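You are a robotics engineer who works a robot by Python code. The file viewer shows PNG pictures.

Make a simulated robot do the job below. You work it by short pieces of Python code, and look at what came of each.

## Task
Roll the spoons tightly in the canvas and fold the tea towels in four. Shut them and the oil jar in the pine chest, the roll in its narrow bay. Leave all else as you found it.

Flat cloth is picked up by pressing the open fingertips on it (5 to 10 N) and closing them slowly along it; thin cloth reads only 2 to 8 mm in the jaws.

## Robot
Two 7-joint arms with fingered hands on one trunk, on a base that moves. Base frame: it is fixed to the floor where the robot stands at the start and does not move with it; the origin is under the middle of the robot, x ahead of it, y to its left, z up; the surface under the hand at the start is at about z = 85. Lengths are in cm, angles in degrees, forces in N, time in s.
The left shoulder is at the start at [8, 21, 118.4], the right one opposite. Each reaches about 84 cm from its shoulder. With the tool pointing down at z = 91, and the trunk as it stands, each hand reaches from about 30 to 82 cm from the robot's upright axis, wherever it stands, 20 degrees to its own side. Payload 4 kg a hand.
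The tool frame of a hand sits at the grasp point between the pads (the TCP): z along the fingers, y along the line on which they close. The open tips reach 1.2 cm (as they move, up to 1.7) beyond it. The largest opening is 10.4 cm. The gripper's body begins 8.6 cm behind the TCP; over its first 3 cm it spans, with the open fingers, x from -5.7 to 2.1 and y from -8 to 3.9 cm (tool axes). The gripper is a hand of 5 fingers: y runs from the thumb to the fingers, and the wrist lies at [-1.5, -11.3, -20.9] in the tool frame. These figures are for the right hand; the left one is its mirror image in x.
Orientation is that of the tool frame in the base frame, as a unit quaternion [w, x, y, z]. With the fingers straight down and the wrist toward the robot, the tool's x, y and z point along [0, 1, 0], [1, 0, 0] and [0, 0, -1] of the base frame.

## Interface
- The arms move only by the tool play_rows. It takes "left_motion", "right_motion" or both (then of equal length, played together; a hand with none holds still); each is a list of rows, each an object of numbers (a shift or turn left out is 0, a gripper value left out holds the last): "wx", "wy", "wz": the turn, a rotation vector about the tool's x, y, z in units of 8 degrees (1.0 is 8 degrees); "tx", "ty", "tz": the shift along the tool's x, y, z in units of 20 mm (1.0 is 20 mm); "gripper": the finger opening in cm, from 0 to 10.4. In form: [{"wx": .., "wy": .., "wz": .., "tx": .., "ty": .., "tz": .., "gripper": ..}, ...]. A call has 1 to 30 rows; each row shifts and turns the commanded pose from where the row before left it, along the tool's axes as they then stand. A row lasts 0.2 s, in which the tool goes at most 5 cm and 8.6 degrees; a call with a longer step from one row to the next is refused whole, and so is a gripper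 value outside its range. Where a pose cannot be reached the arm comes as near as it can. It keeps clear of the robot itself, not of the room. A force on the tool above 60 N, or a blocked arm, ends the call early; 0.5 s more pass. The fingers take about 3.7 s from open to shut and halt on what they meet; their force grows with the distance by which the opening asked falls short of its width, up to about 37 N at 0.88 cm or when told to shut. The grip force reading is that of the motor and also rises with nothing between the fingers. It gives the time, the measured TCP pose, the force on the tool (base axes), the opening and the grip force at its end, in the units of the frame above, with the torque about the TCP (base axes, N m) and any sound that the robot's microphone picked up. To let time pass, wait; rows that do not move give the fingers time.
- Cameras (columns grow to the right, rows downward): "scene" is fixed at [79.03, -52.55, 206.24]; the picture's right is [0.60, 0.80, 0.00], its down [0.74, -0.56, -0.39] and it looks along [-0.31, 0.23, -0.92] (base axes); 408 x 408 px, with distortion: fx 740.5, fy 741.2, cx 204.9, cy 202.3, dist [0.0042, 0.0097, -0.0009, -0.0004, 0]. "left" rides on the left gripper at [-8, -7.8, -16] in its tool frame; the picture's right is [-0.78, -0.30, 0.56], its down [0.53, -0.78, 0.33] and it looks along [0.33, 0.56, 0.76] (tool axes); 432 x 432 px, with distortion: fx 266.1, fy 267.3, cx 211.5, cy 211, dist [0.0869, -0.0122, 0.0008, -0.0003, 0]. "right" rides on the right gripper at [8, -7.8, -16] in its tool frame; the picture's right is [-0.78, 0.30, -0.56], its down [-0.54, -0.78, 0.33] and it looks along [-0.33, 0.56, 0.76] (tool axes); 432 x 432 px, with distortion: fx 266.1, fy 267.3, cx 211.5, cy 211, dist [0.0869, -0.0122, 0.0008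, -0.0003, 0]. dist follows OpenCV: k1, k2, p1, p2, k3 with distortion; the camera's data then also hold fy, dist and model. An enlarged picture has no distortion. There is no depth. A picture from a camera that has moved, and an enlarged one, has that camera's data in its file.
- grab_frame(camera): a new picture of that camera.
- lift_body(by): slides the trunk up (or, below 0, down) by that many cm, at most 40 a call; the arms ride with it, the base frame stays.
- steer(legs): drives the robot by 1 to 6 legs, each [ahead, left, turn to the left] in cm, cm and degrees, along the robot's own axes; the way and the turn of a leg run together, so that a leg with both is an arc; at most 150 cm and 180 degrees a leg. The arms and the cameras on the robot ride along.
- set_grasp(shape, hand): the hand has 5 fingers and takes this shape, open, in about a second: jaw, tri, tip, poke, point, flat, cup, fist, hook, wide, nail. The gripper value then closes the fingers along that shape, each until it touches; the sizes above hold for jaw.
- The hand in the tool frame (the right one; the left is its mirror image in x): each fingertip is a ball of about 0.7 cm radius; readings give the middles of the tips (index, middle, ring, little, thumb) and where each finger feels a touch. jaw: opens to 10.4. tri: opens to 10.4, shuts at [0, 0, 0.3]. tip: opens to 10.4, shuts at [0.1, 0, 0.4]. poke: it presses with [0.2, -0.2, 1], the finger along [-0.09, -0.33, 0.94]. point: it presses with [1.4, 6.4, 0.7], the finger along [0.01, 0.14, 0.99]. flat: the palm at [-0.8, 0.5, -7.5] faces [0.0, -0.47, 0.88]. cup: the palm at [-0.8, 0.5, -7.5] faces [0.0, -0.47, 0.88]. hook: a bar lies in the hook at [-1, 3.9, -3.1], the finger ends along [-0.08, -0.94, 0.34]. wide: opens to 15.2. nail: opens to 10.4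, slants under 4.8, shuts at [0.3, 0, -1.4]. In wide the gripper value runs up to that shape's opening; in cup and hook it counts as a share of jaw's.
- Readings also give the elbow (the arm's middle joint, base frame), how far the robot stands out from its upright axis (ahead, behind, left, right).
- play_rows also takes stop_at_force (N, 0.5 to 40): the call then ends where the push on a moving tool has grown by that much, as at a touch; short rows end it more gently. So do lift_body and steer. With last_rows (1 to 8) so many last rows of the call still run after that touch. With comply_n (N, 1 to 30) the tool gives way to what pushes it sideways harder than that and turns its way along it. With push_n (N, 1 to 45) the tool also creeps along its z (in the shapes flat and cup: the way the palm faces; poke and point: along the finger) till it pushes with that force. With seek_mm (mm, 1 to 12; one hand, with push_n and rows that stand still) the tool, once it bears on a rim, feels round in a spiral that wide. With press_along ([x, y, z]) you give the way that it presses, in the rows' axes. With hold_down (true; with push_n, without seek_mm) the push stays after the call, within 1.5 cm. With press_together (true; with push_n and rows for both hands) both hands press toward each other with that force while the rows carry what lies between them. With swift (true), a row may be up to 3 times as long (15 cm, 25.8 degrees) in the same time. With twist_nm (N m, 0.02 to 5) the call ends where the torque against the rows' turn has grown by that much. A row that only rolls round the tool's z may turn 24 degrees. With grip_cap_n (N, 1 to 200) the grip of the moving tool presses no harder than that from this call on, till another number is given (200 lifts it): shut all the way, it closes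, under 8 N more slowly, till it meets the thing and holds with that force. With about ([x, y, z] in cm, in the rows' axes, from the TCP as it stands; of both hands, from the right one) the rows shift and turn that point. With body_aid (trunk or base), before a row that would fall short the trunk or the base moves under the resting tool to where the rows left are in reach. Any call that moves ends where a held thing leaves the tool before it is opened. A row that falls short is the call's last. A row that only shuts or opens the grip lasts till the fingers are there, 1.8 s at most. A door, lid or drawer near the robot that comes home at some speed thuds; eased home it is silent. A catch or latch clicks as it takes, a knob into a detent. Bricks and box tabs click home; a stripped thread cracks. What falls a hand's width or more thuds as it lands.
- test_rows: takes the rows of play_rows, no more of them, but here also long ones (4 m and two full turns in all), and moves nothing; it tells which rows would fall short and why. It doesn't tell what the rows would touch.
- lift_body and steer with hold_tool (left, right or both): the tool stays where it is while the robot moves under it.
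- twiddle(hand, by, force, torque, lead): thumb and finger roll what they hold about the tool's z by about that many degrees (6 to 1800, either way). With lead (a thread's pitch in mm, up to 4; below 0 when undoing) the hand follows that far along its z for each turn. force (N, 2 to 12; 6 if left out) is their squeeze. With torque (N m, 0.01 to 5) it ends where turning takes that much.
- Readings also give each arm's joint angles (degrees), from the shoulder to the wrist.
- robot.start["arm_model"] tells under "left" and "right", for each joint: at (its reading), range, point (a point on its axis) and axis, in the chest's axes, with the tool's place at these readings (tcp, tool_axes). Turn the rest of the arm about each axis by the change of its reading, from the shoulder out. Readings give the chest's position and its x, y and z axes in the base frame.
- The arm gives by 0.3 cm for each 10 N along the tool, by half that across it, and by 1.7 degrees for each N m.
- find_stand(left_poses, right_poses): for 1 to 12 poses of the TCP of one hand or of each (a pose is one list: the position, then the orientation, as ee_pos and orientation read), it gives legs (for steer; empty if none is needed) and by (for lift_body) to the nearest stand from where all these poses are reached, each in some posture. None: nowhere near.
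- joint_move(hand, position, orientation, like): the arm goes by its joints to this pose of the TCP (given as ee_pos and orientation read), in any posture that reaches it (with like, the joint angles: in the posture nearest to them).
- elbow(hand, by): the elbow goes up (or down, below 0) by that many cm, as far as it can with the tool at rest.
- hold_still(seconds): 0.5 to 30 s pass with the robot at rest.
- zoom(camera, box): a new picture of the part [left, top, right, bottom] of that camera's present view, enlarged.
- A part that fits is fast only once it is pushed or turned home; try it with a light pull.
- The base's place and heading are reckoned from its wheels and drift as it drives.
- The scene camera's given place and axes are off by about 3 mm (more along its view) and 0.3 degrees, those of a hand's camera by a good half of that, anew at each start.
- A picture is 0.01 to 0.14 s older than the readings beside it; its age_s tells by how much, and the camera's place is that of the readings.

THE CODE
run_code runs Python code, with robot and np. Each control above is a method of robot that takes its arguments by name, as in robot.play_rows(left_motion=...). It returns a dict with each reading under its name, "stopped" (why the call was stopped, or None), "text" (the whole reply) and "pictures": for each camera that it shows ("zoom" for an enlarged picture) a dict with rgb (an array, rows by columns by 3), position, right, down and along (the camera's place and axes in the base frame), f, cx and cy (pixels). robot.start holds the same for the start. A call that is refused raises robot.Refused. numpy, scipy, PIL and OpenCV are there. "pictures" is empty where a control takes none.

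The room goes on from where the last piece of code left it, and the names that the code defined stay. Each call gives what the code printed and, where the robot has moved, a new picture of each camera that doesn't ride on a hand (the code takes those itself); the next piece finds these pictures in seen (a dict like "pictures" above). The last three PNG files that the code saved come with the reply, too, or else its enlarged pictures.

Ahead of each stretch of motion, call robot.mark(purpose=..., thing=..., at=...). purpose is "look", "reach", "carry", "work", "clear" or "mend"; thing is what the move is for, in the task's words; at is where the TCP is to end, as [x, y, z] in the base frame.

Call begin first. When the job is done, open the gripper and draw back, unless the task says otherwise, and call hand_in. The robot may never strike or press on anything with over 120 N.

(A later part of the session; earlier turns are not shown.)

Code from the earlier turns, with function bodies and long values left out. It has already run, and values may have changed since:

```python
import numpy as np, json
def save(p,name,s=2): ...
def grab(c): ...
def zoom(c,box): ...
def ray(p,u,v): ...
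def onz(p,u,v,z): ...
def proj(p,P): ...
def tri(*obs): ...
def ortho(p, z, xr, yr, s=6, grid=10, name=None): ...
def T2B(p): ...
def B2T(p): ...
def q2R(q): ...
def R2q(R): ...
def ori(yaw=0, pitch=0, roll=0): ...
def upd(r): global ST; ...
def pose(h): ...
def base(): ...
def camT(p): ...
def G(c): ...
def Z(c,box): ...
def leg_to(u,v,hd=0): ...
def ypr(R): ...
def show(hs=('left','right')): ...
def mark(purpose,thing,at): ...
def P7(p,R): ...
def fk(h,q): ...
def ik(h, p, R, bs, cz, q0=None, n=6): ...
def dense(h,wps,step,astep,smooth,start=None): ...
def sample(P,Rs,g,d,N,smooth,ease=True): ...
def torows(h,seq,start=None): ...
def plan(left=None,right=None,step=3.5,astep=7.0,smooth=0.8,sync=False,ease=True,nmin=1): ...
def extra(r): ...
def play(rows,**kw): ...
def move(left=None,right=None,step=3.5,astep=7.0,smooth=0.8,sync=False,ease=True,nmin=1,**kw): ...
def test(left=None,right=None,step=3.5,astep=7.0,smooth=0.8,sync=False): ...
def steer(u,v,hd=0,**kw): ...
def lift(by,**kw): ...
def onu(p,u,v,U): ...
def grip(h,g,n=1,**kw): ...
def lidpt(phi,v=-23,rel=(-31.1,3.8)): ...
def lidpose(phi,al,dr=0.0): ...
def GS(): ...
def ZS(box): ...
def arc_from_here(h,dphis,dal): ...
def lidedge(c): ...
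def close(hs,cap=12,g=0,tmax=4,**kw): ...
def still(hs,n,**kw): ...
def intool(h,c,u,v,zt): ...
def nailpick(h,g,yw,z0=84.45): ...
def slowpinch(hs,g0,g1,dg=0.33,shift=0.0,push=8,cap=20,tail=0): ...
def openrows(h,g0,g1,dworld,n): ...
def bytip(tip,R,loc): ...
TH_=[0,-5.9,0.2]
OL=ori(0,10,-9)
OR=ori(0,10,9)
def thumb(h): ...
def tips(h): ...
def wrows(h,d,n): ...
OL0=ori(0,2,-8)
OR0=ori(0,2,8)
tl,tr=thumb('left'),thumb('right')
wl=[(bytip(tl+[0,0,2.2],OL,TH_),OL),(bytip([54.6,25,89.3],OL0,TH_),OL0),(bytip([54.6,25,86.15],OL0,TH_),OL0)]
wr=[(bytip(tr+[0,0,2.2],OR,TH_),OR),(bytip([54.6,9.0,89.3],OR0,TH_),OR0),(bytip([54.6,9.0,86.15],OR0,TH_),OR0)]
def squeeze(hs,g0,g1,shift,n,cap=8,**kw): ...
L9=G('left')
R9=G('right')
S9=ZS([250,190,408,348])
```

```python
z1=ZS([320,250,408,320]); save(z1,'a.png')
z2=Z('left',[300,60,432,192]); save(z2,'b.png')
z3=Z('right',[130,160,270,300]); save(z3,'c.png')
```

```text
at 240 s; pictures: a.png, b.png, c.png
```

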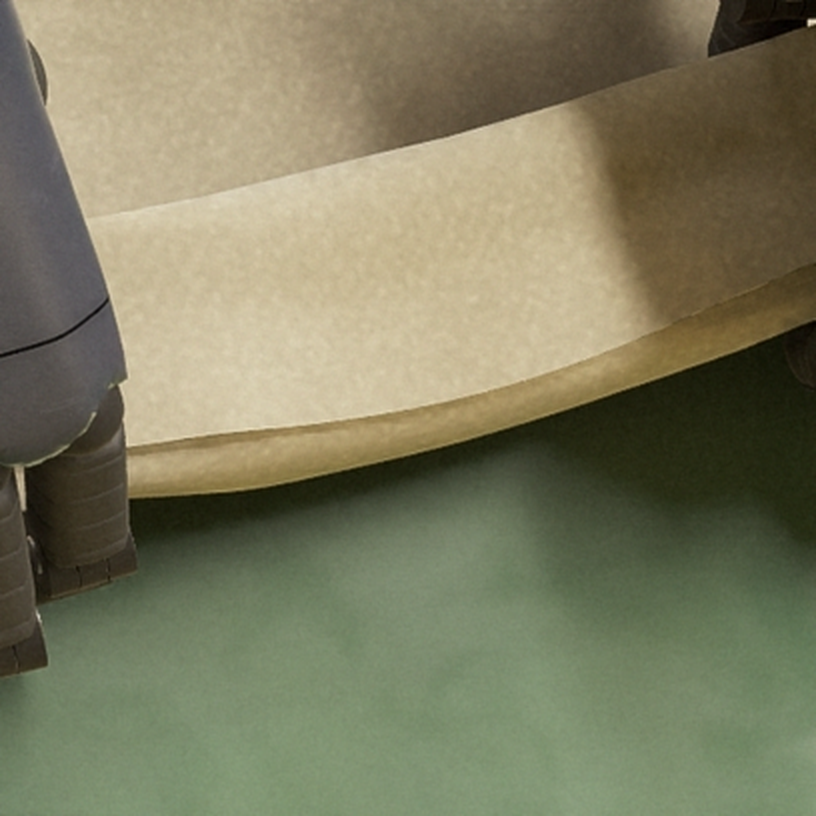

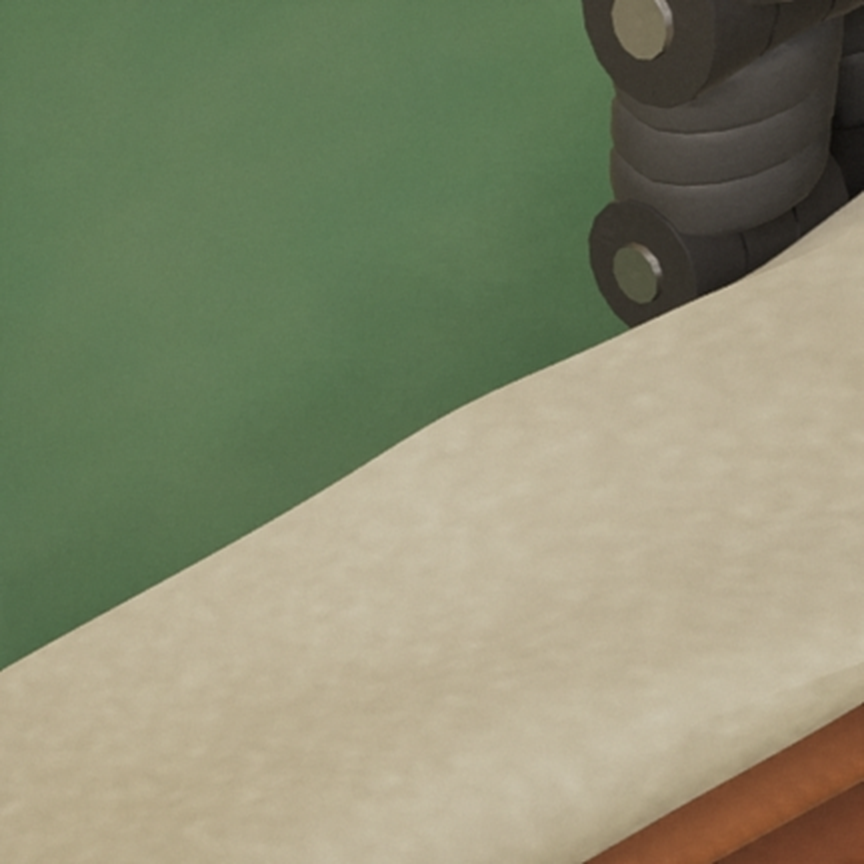

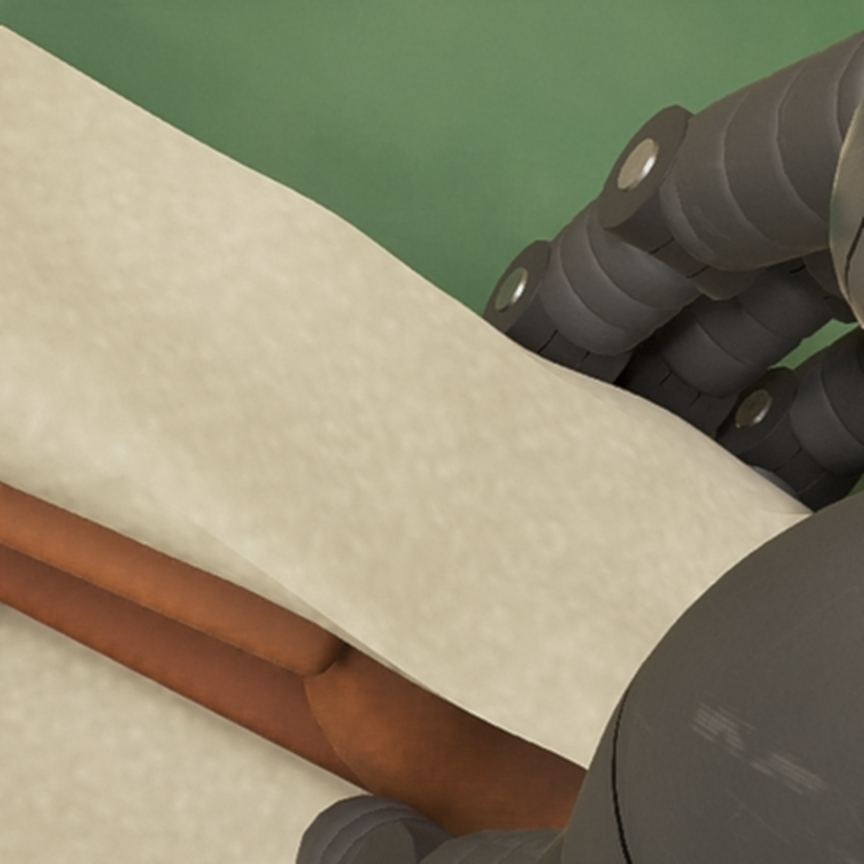

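```python
def curve_tri(cA,ptsA,cB,ptsB,zs=np.arange(85,96,0.02)):
    # points of A matched to the polyline in B (full-size px halved)
    B=np.array(ptsB,float)/2; out=[]
    for u,v in ptsA:
        o,d=ray(cA,u/2,v/2); X=o+np.outer((zs-o[2])/d[2],d); q=proj(cB,X)
        best=np.full(len(q),1e9)
        for i in range(len(B)-1):
            e=B[i+1]-B[i]; t=np.clip((q-B[i])@e/(e@e),0,1); best=np.minimum(best,np.linalg.norm(q-B[i]-np.outer(t,e),axis=1))
        k=best.argmin(); out.append((X[k].round(2),round(best[k],1)))
    return out
sE=[(128,446),(260,430),(400,410),(540,374),(660,327),(814,264)]
print('edge L',curve_tri(z2,[(0,668),(240,540),(470,405),(630,327)],z1,sE))
print('edge R',curve_tri(z3,[(0,26),(170,125),(335,212)],z1,sE))
sF=[(92,219),(260,184),(440,140),(600,93),(814,27)]
print('fold F',curve_tri(z3,[(0,465),(150,525)],z1,sF))
for uv in [(130,497),(300,484),(500,432),(700,364)]: print('far side',onz(z1,uv[0]/2,uv[1]/2,86.6))
print(tri((z2,470/2,405/2),(z3,335/2,212/2)))
```

```text
edge L [(array([65.92, 16.98, 88.38]), np.float64(0.1)), (array([65.81, 14.55, 88.42]), np.float64(0.1)), (array([65.66, 12.42, 88.68]), np.float64(0.1)), (array([65.47, 11.1 , 88.78]), np.float64(3.8))]
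edge R [(array([65.97, 16.72, 88.62]), np.float64(0.2)), (array([65.89, 14.68, 88.7 ]), np.float64(0.1)), (array([65.76, 12.69, 88.98]), np.float64(0.1))]
fold F [(array([61.43, 14.49, 88.78]), np.float64(0.0)), (array([61.46, 13.03, 89.02]), np.float64(0.1))]
far side [65.94 11.48 86.6 ]
far side [66.41 14.53 86.6 ]
far side [66.32 18.34 86.6 ]
far side [65.95 22.26 86.6 ]
(array([65.18, 12.78, 89.55]), [0.13, 0.13])
at 240 s; pictures: none, as the robot has not moved
```

```python
def MID(w): return [-1.1,w/2+0.7,0.4]   # right middle fingertip
OS=ori(0,-30,12)
pr,Rr=pose('right')
w1=[(pr+[0.3,0,0.3],Rr,8.5),(pr+[0.4,0,0.35],Rr,8.5),(bytip([68.3,11,87.0],ori(0,-18,10),MID(8.5)),ori(0,-18,10),8.5),(bytip([68.2,14.6,86.8],OS,MID(8.5)),OS,8.5)]
def MIDp(p,R,w=8.5): return (bytip(p,R,MID(w)),R)
sw=[MIDp([66.0,14.6,86.8],OS),MIDp([65.6,14.6,87.7],OS),MIDp([65.2,14.6,88.6],OS),MIDp([64.4,14.6,89.5],OS),MIDp([63,14.6,90.0],ori(0,-27,12)),MIDp([61,14.6,90.1],ori(0,-22,12)),MIDp([59,14.4,89.8],ori(0,-15,12))]
test(right=w1+sw,step=1.5,smooth=0)
```

```text
TEST every row is in reach
right fingertips at the last pose, as now bent (base frame): [[58.7, -8.1, 90.7], [57.8, -9.6, 90.4], [57.3, -11.1, 90.4], [56.9, -13.0, 91.2], [53.4, -6.5, 92.1]]
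at 240 s; pictures: scene
```

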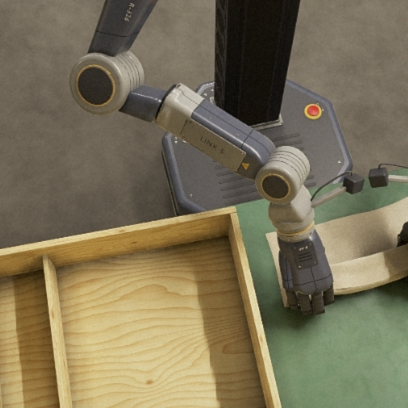

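```python
mark('mend','canvas',w1[-1][0])
squeeze('right',4.0,8.5,[0.3,0,0.3],8,cap=10)
move(right=w1[2:],step=1.2,astep=4)
show(); print(tips('right'))
L9=G('left'); save(L9,'a.png'); R9=G('right'); save(R9,'b.png'); S9=ZS([250,190,408,348]); save(S9,'c.png')
```

```text
| left_touch: [-, -, -, -, [0.14, -2.3, 0.67]] / right joints allow a turn about the tool's z of: [120.0, -30.0]
  | left_touch: [-, -, -, -, [0.17, -2.25, 0.5]] / right joints allow a turn about the tool's z of: [50.0, -60.0]
left p [63.08 25.04 86.64] ypr [-0.1  1.8 -8.2] F [-1.6  0.6  2.5] w 3.91 gf 0.0 elb [ 30.  51. 108.] J [33.5, 38.8, -82.5, 77.6, 13.1, -52.8, 55.0]
right p [64.25 15.66 89.81] ypr [  0.1 -29.8  11.9] F [-2.8 -2.8 -0.3] w 8.69 gf 0.1 elb [ 41.  -9. 117.] J [8.5, 61.4, -73.1, 45.7, 61.5, -69.3, 41.2]
base [ 7.07 17.99  0.08] chest z 131.51 t 246.0 stopped None
[[68.34 16.43 87.18]
 [68.17 14.64 86.86]
 [68.36 12.93 86.91]
 [68.89 11.13 87.85]
 [59.73 15.73 92.04]]
at 246 s; pictures: scene, a.png, b.png, c.png
```

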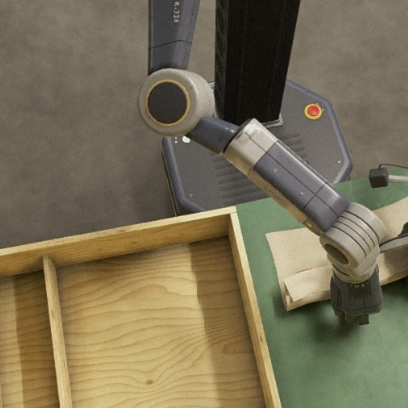

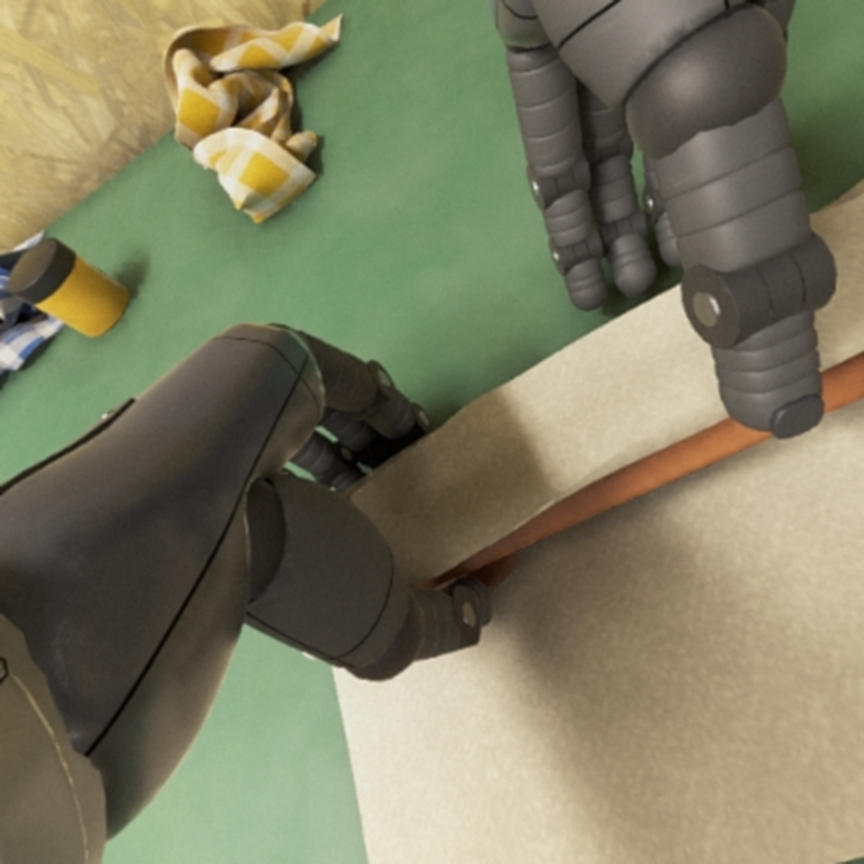

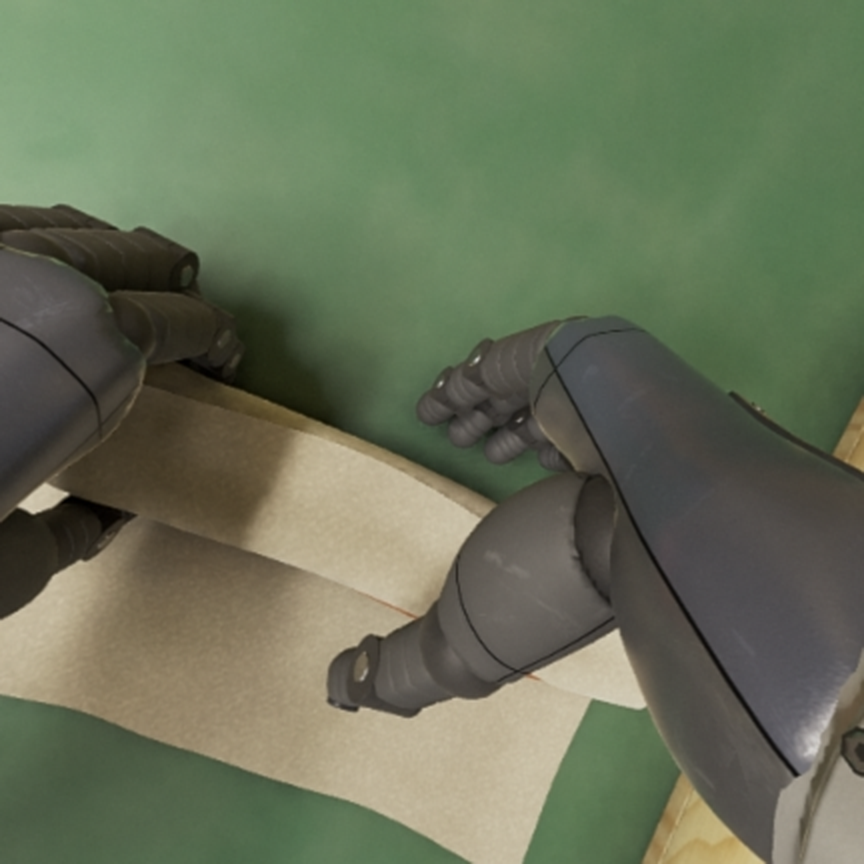

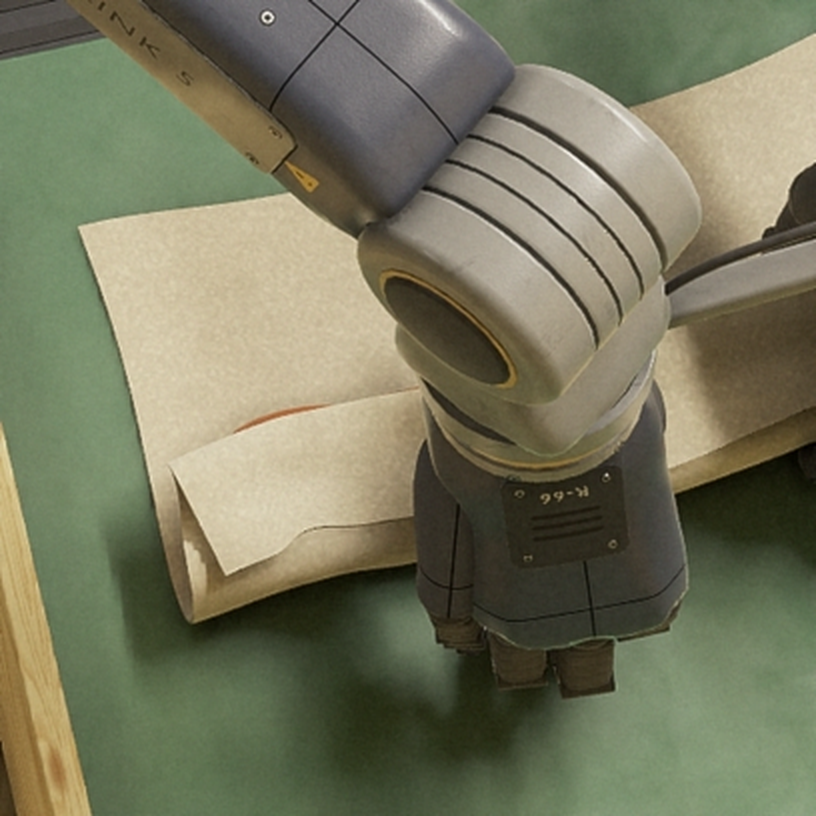

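```python
print(curve_tri(R9,[(340,441),(400,469),(470,510)],L9,[(440,420),(500,385),(580,340),(680,288)]))
print([onz(R9,x/2,y/2,88.5) for x,y in [(300,428),(400,469),(470,510)]])
sw=[MIDp([65.6,14.6,86.7],OS),MIDp([65.3,14.6,87.6],OS),MIDp([65.0,14.6,88.5],OS)]
mark('mend','canvas',sw[-1][0])
move(right=sw,step=0.45,smooth=0.3)
show(['right']); print(tips('right'))
L9=G('left'); save(L9,'a.png'); R9=G('right'); save(R9,'b.png')
```

```text
[(array([65.7 , 19.15, 88.36]), np.float64(0.1)), (array([65.76, 16.57, 88.18]), np.float64(0.0)), (array([65.58, 13.42, 88.58]), np.float64(18.2))]
[array([65.47, 20.68, 88.5 ]), array([65.77, 16.63, 88.5 ]), array([65.58, 13.39, 88.5 ])]
  | left_touch: [-, -, -, -, [0.01, -2.33, 0.43]] / right joints allow a turn about the tool's z of: [60.0, -80.0]
right p [61.04 15.52 91.54] ypr [ -0.3 -30.2  12.1] F [-1.7 -0.1 -2.3] w 8.71 gf 0.2 elb [ 40. -11. 116.] J [14.5, 59.3, -74.4, 58.8, 58.3, -74.1, 48.0]
base [ 7.07 17.99  0.08] chest z 131.51 t 248.9 stopped None
[[65.3  16.19 88.82]
 [65.03 14.5  88.5 ]
 [65.11 12.76 88.6 ]
 [65.64 10.96 89.53]
 [56.54 15.62 93.81]]
at 249 s; pictures: scene, a.png, b.png
```

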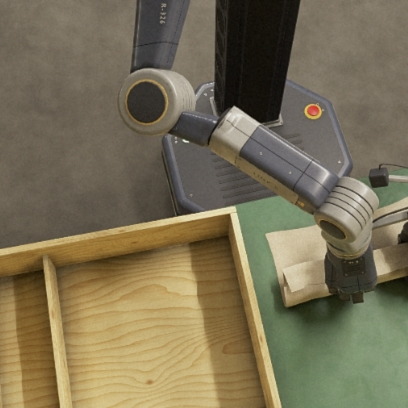

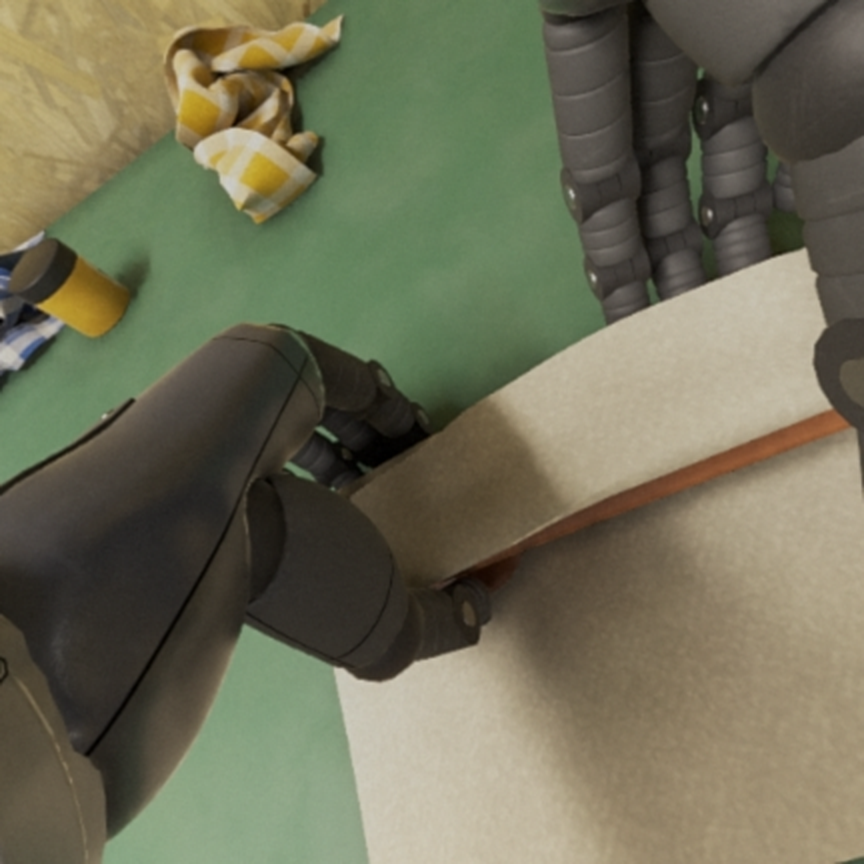

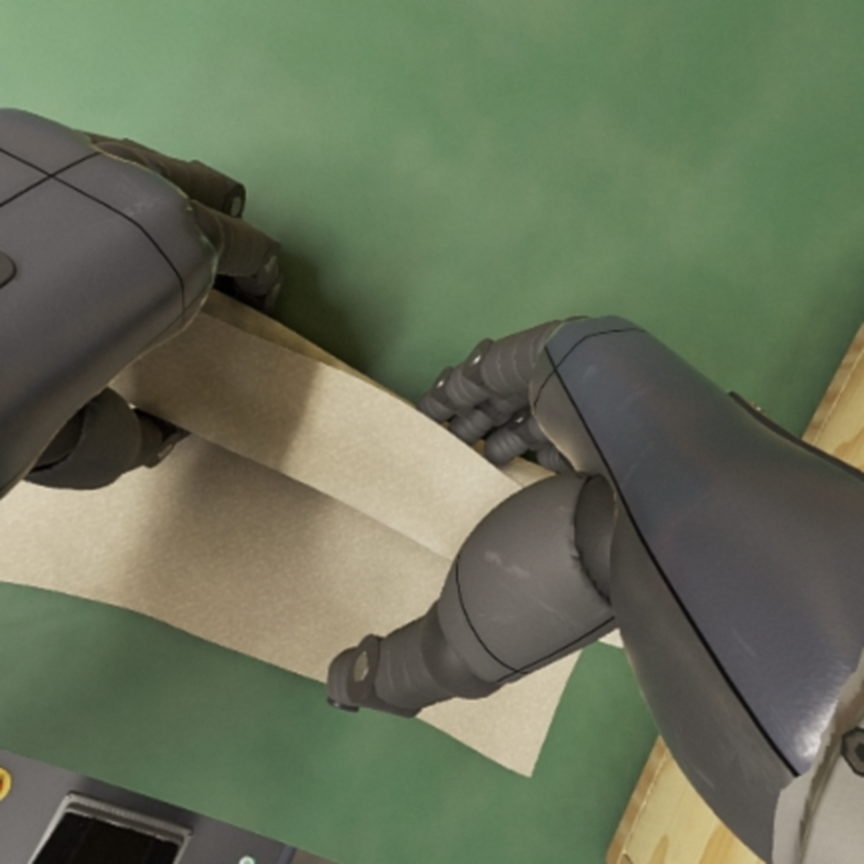

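```python
sw=[MIDp([64.2,14.6,89.1],OS),MIDp([63.2,14.6,89.55],ori(0,-28,12)),MIDp([62.3,14.6,89.7],ori(0,-26,12))]
move(right=sw,step=0.45,smooth=0.3)
show(['right']); print(tips('right'))
L9=G('left'); save(L9,'a.png'); R9=G('right'); save(R9,'b.png');S9=ZS([250,190,408,348]); save(S9,'c.png')
```

```text
| right joints allow a turn about the tool's z of: [90.0, -100.0]
right p [58.04 15.6  92.45] ypr [ -0.  -25.9  12.1] F [-1.1 -1.  -0.2] w 8.71 gf 0.1 elb [ 38. -14. 115.] J [21.1, 56.7, -78.8, 73.0, 52.6, -74.7, 55.6]
base [ 7.07 17.99  0.08] chest z 131.47 t 250.9 stopped None
[[62.48 16.29 90.06]
 [62.25 14.6  89.72]
 [62.33 12.86 89.82]
 [62.79 11.06 90.79]
 [53.38 15.68 94.37]]
at 252 s; pictures: scene, a.png, b.png, c.png
```

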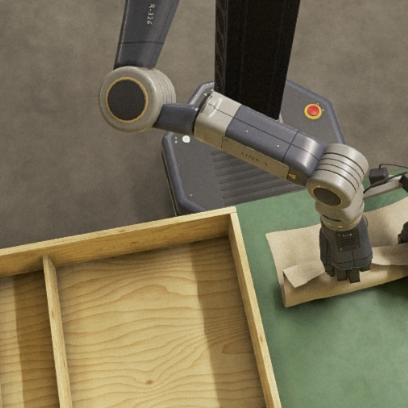

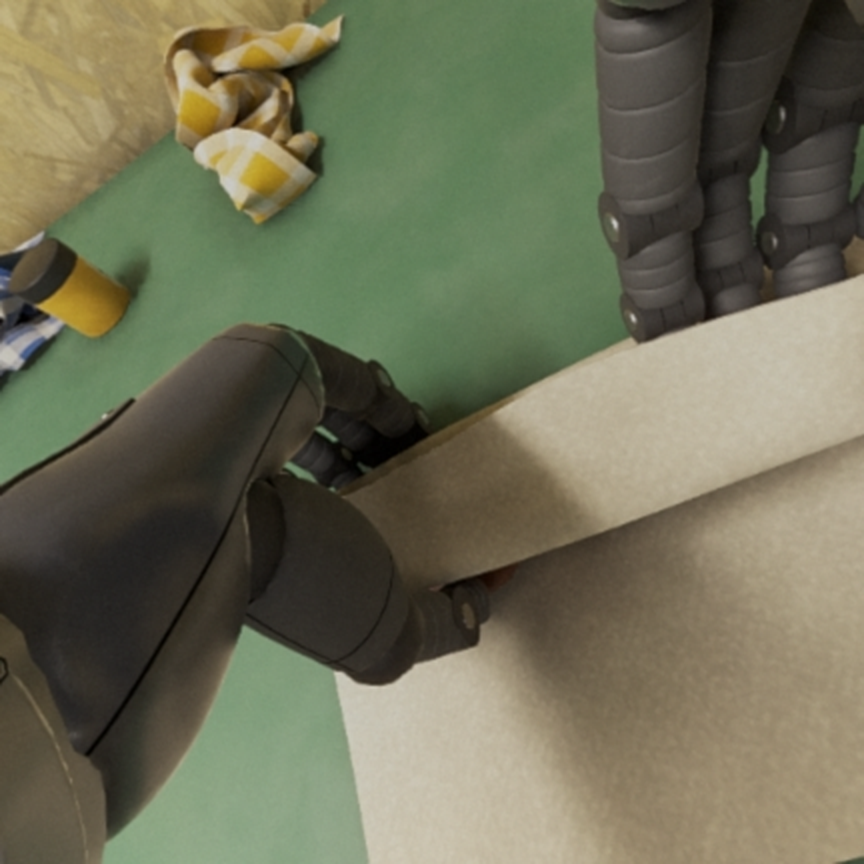

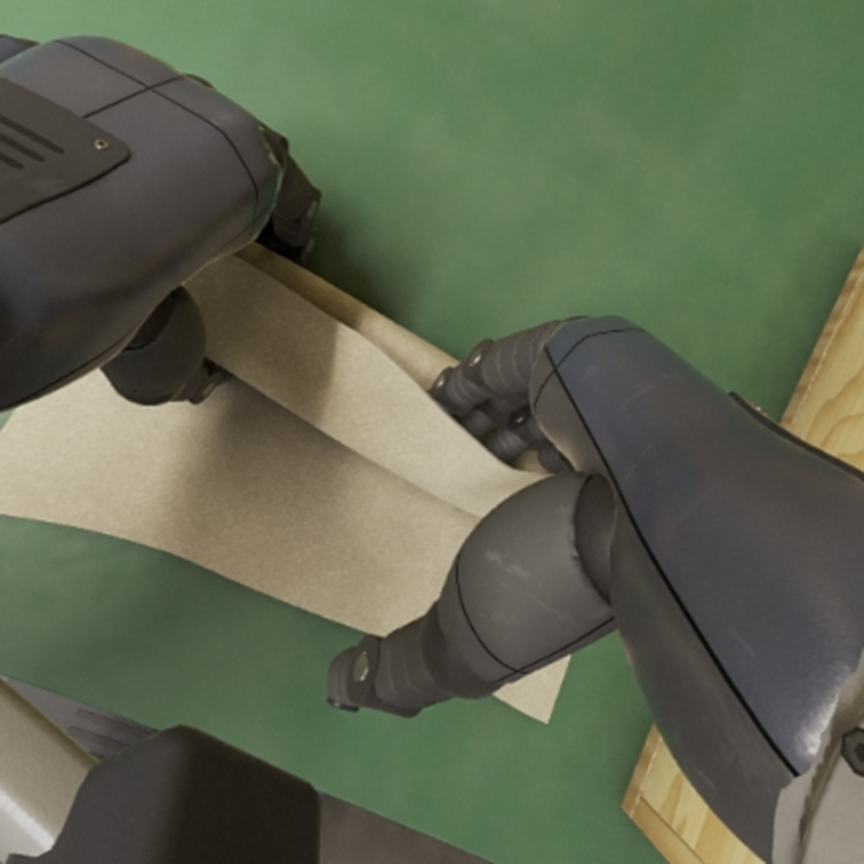

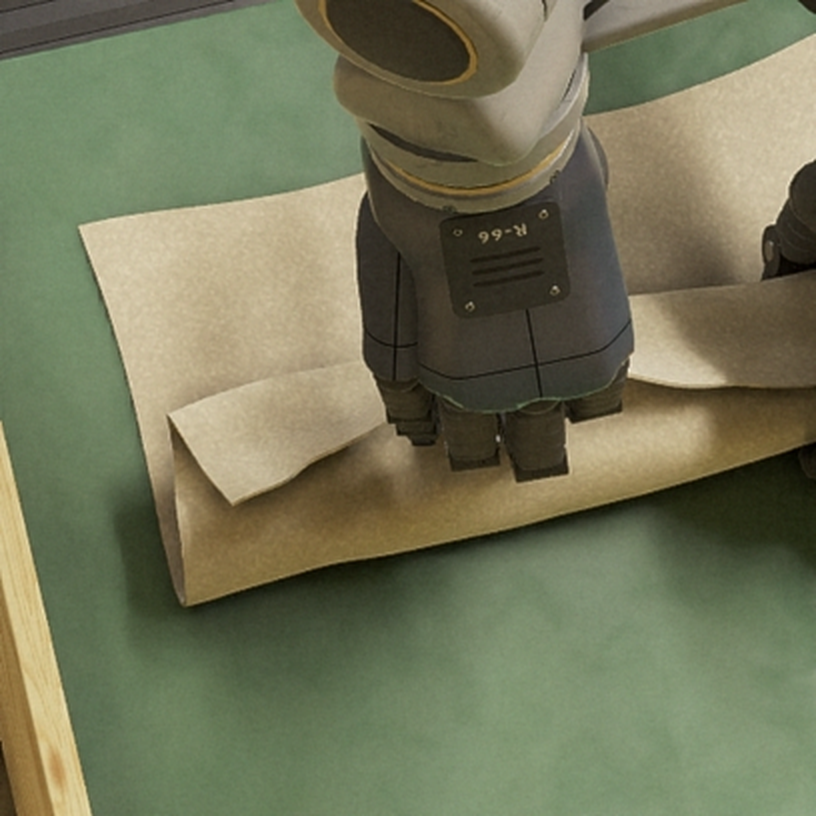

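```python
sw=[MIDp([60.8,14.4,89.7],ori(0,-21,12)),MIDp([59.3,14.2,89.3],ori(0,-14,12)),MIDp([58.2,14.0,88.6],ori(0,-8,12))]
test(right=sw,step=0.8)
move(right=sw,step=0.5,astep=3,smooth=0.3)
show(); print(tips('right'))
L9=G('left'); save(L9,'a.png'); R9=G('right'); save(R9,'b.png');S9=ZS([250,190,408,348]); save(S9,'c.png')
```

```text
TEST every row is in reach
right fingertips at the last pose, as now bent (base frame): [[59.7, -9.1, 88.9], [59.0, -10.6, 88.6], [58.3, -12.2, 88.6], [57.7, -13.9, 89.9], [50.3, -5.7, 90.3]]
  | right joints allow a turn about the tool's z of: [140.0, -40.0]
left p [63.07 25.06 86.67] ypr [-0.1  1.9 -8.1] F [-1.5  0.7  2.3] w 4.07 gf 0.0 elb [ 30.  51. 108.] J [33.5, 39.0, -82.4, 77.6, 13.2, -52.9, 54.9]
right p [53.4  14.97 89.89] ypr [ 0.1 -8.2 11.7] F [-1.   0.9 -0.5] w 8.71 gf 0.0 elb [ 31. -18. 110.] J [36.9, 45.2, -95.5, 94.8, 23.0, -67.2, 69.8]
base [ 7.07 17.99  0.08] chest z 131.43 t 254.2 stopped None
[[58.35 15.66 88.96]
 [58.24 13.96 88.58]
 [58.29 12.23 88.72]
 [58.44 10.43 89.79]
 [48.37 15.03 90.3 ]]
at 254 s; pictures: scene, a.png, b.png, c.png
```

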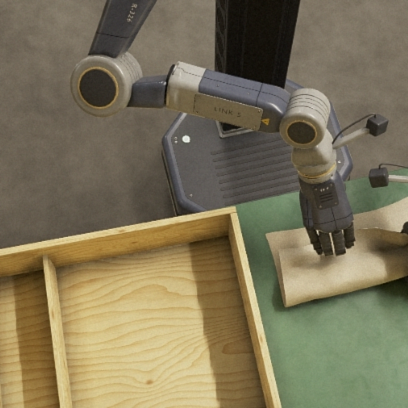

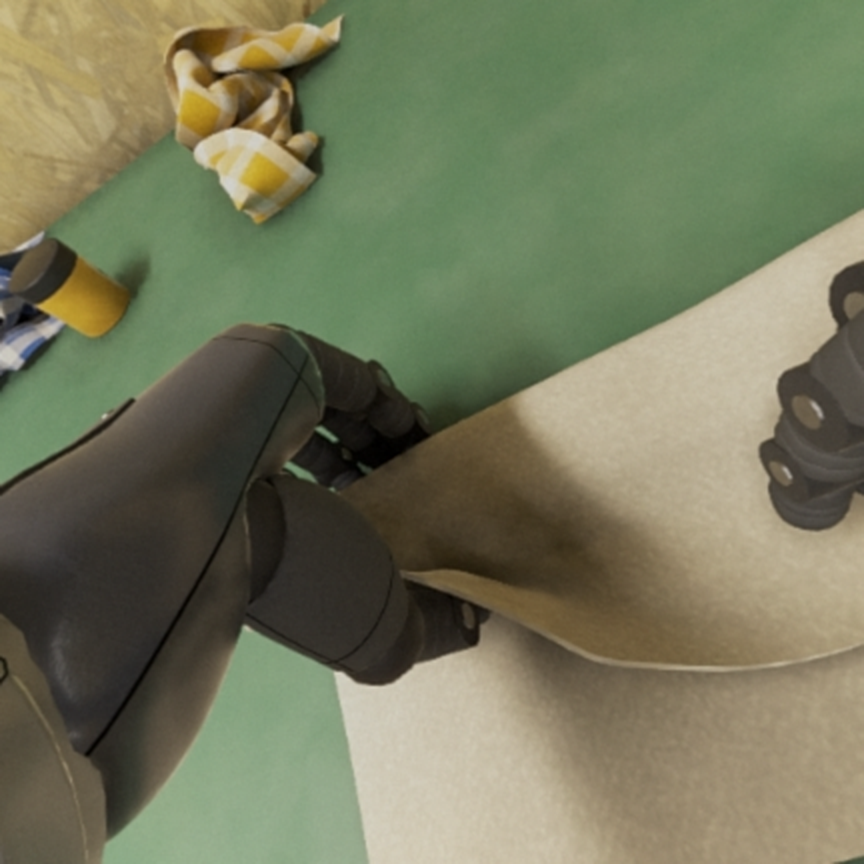

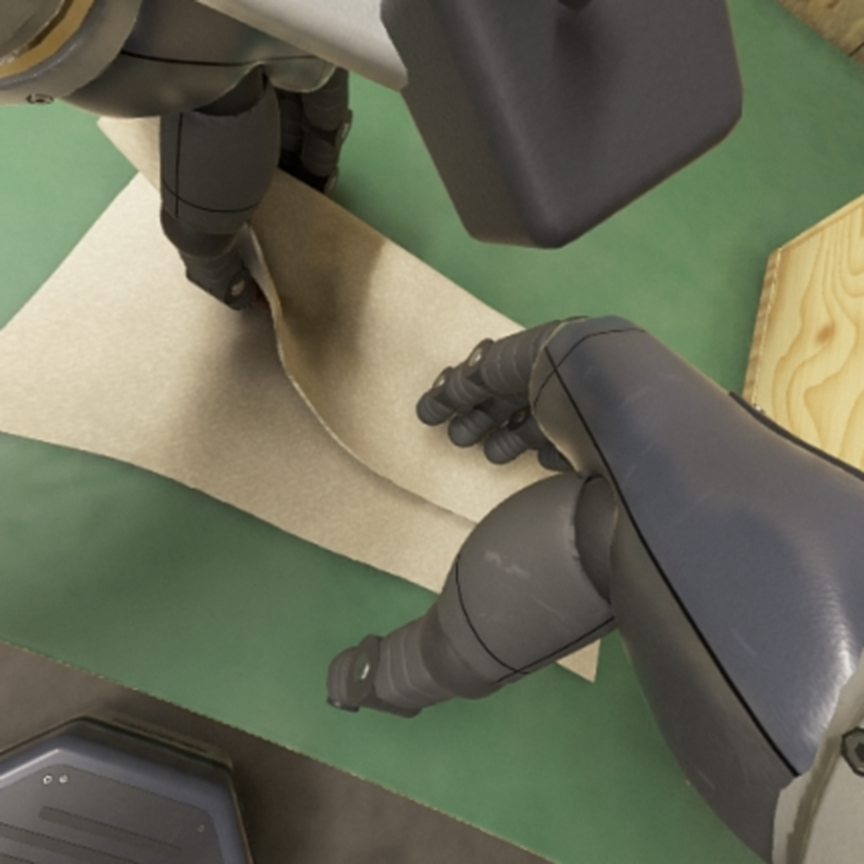

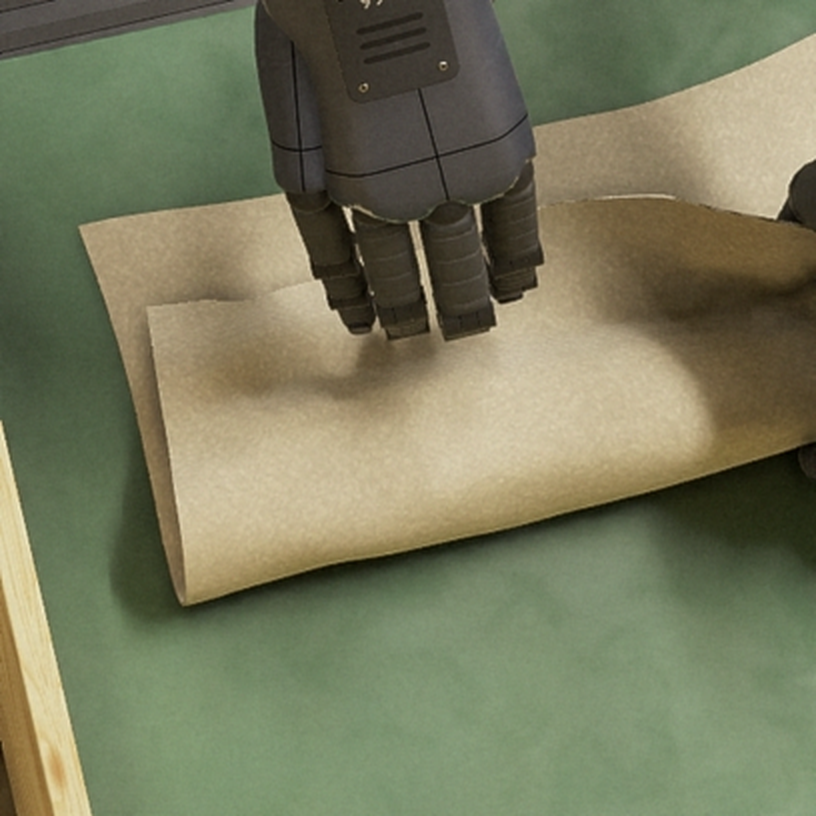

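```python
pr,Rr=pose('right')
mark('work','canvas',[63,9,86.7])
wr=[(pr+[1.0,-0.5,2.0],ori(0,-6,11),5.6),([60,11,92.3],ori(0,0,9)),([63.1,9,91.5],OR0),([63.1,9,86.75],OR0)]
test(right=wr,step=1.5)
move(right=wr[:3],step=1.3,astep=4)
R9=G('right'); save(R9,'a.png')
move(right=wr[3:],step=0.7)
show(['right']); print(tips('right'))
R9=G('right'); save(R9,'b.png');S9=ZS([250,190,408,348]); save(S9,'c.png')
```

```text
TEST every row is in reach
right fingertips at the last pose, as now bent (base frame): [[66.3, -18.5, 86.6], [65.6, -20.0, 86.4], [64.9, -21.6, 86.5], [64.2, -23.2, 87.9], [56.8, -15.0, 86.3]]
  | right joints allow a turn about the tool's z of: [140.0, -40.0]
  | right joints allow a turn about the tool's z of: [120.0, -30.0]
right p [63.1   9.05 86.7 ] ypr [0.1 2.2 7.7] F [0.  0.2 0.8] w 5.87 gf 0.1 elb [ 32. -18. 111.] J [37.3, 47.3, -94.5, 78.7, 17.3, -50.0, 63.9]
base [ 7.07 17.99  0.08] chest z 131.49 t 259.0 stopped None
[[66.63  9.76 86.56]
 [66.6   8.05 86.41]
 [66.69  6.32 86.42]
 [66.82  4.67 87.43]
 [59.42  9.11 86.28]]
at 259 s; pictures: scene, a.png, b.png, c.png
```

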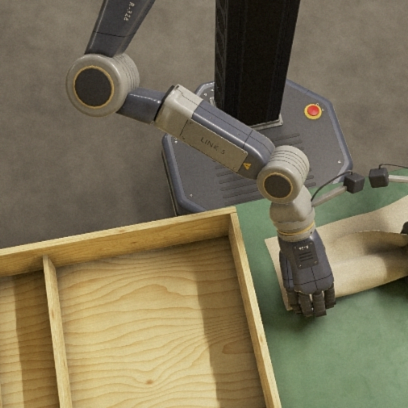

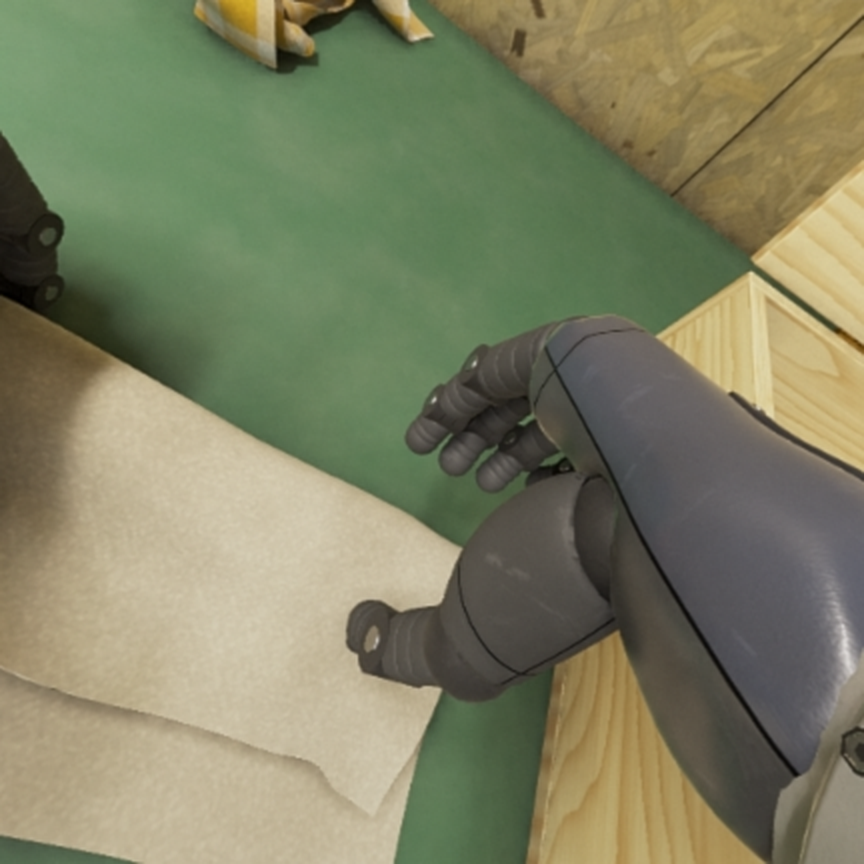

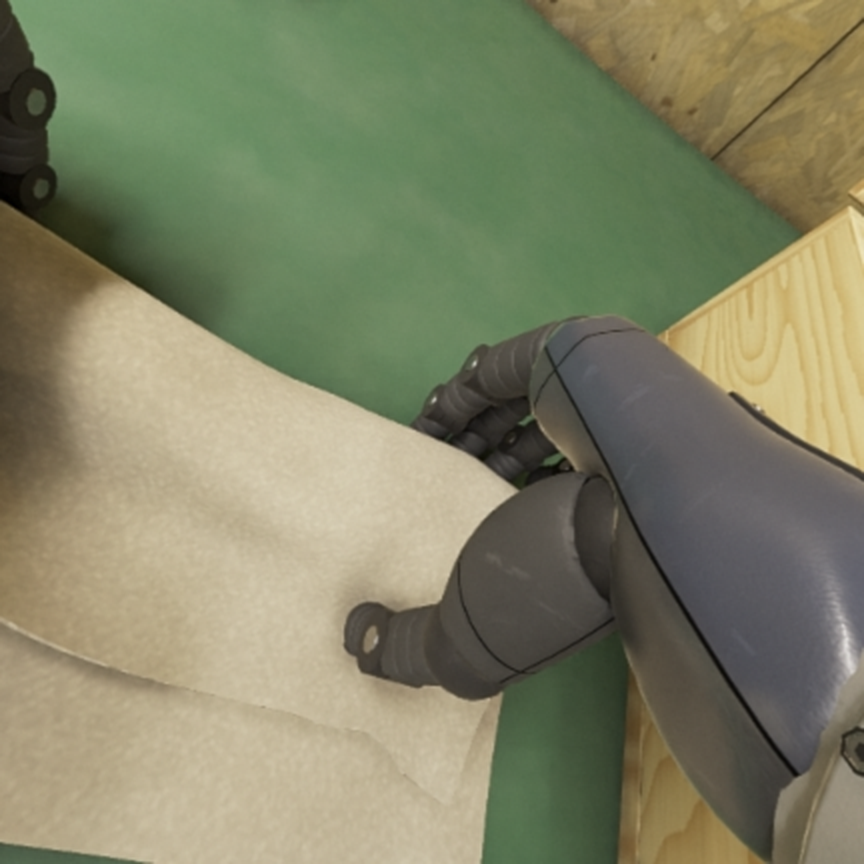

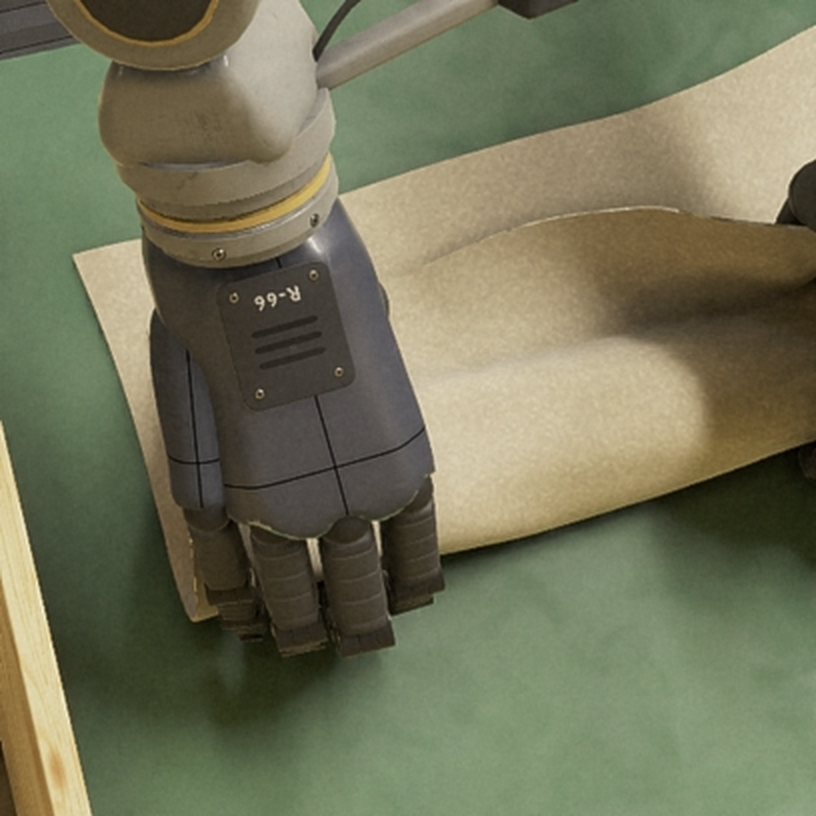

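```python
squeeze('right',5.6,4.2,[0,0,0],5,cap=10)
mark('work','canvas',[63,25,86.7])
squeeze('left',4.0,9.5,[-2.3,0,0.2],12,cap=10)
pl,Rl=pose('left')
move(left=[(pl+[-0.3,0,2.5],Rl),(pl+[0.5,0,5.2],Rl)],step=1.0)
show(); print(tips('left'))
L9=G('left'); save(L9,'a.png'); R9=G('right'); save(R9,'b.png');S9=ZS([250,190,408,348]); save(S9,'c.png')
```

```text
| right joints allow a turn about the tool's z of: [120.0, -30.0]
  | left joints allow a turn about the tool's z of: [40.0, -130.0]
  | left joints allow a turn about the tool's z of: [160.0, -150.0]
left p [61.3  25.1  92.03] ypr [-0.1  1.8 -8.2] F [-1.6  0.8  2. ] w 9.6 gf 0.0 elb [ 29.  52. 109.] J [36.9, 41.0, -82.6, 88.9, 15.4, -62.7, 54.6]
right p [63.1   9.03 86.78] ypr [0.1 2.2 7.7] F [0.5 1.  1.8] w 3.64 gf 0.6 elb [ 32. -18. 111.] J [37.4, 47.4, -94.5, 78.9, 17.4, -50.1, 63.8]
base [ 7.07 17.99  0.08] chest z 131.45 t 266.0 stopped None
[[66.64 24.4  91.74]
 [66.72 26.07 91.75]
 [66.75 27.88 91.64]
 [66.7  29.59 93.26]
 [55.83 25.06 91.56]]
at 266 s; pictures: scene, a.png, b.png, c.png
```

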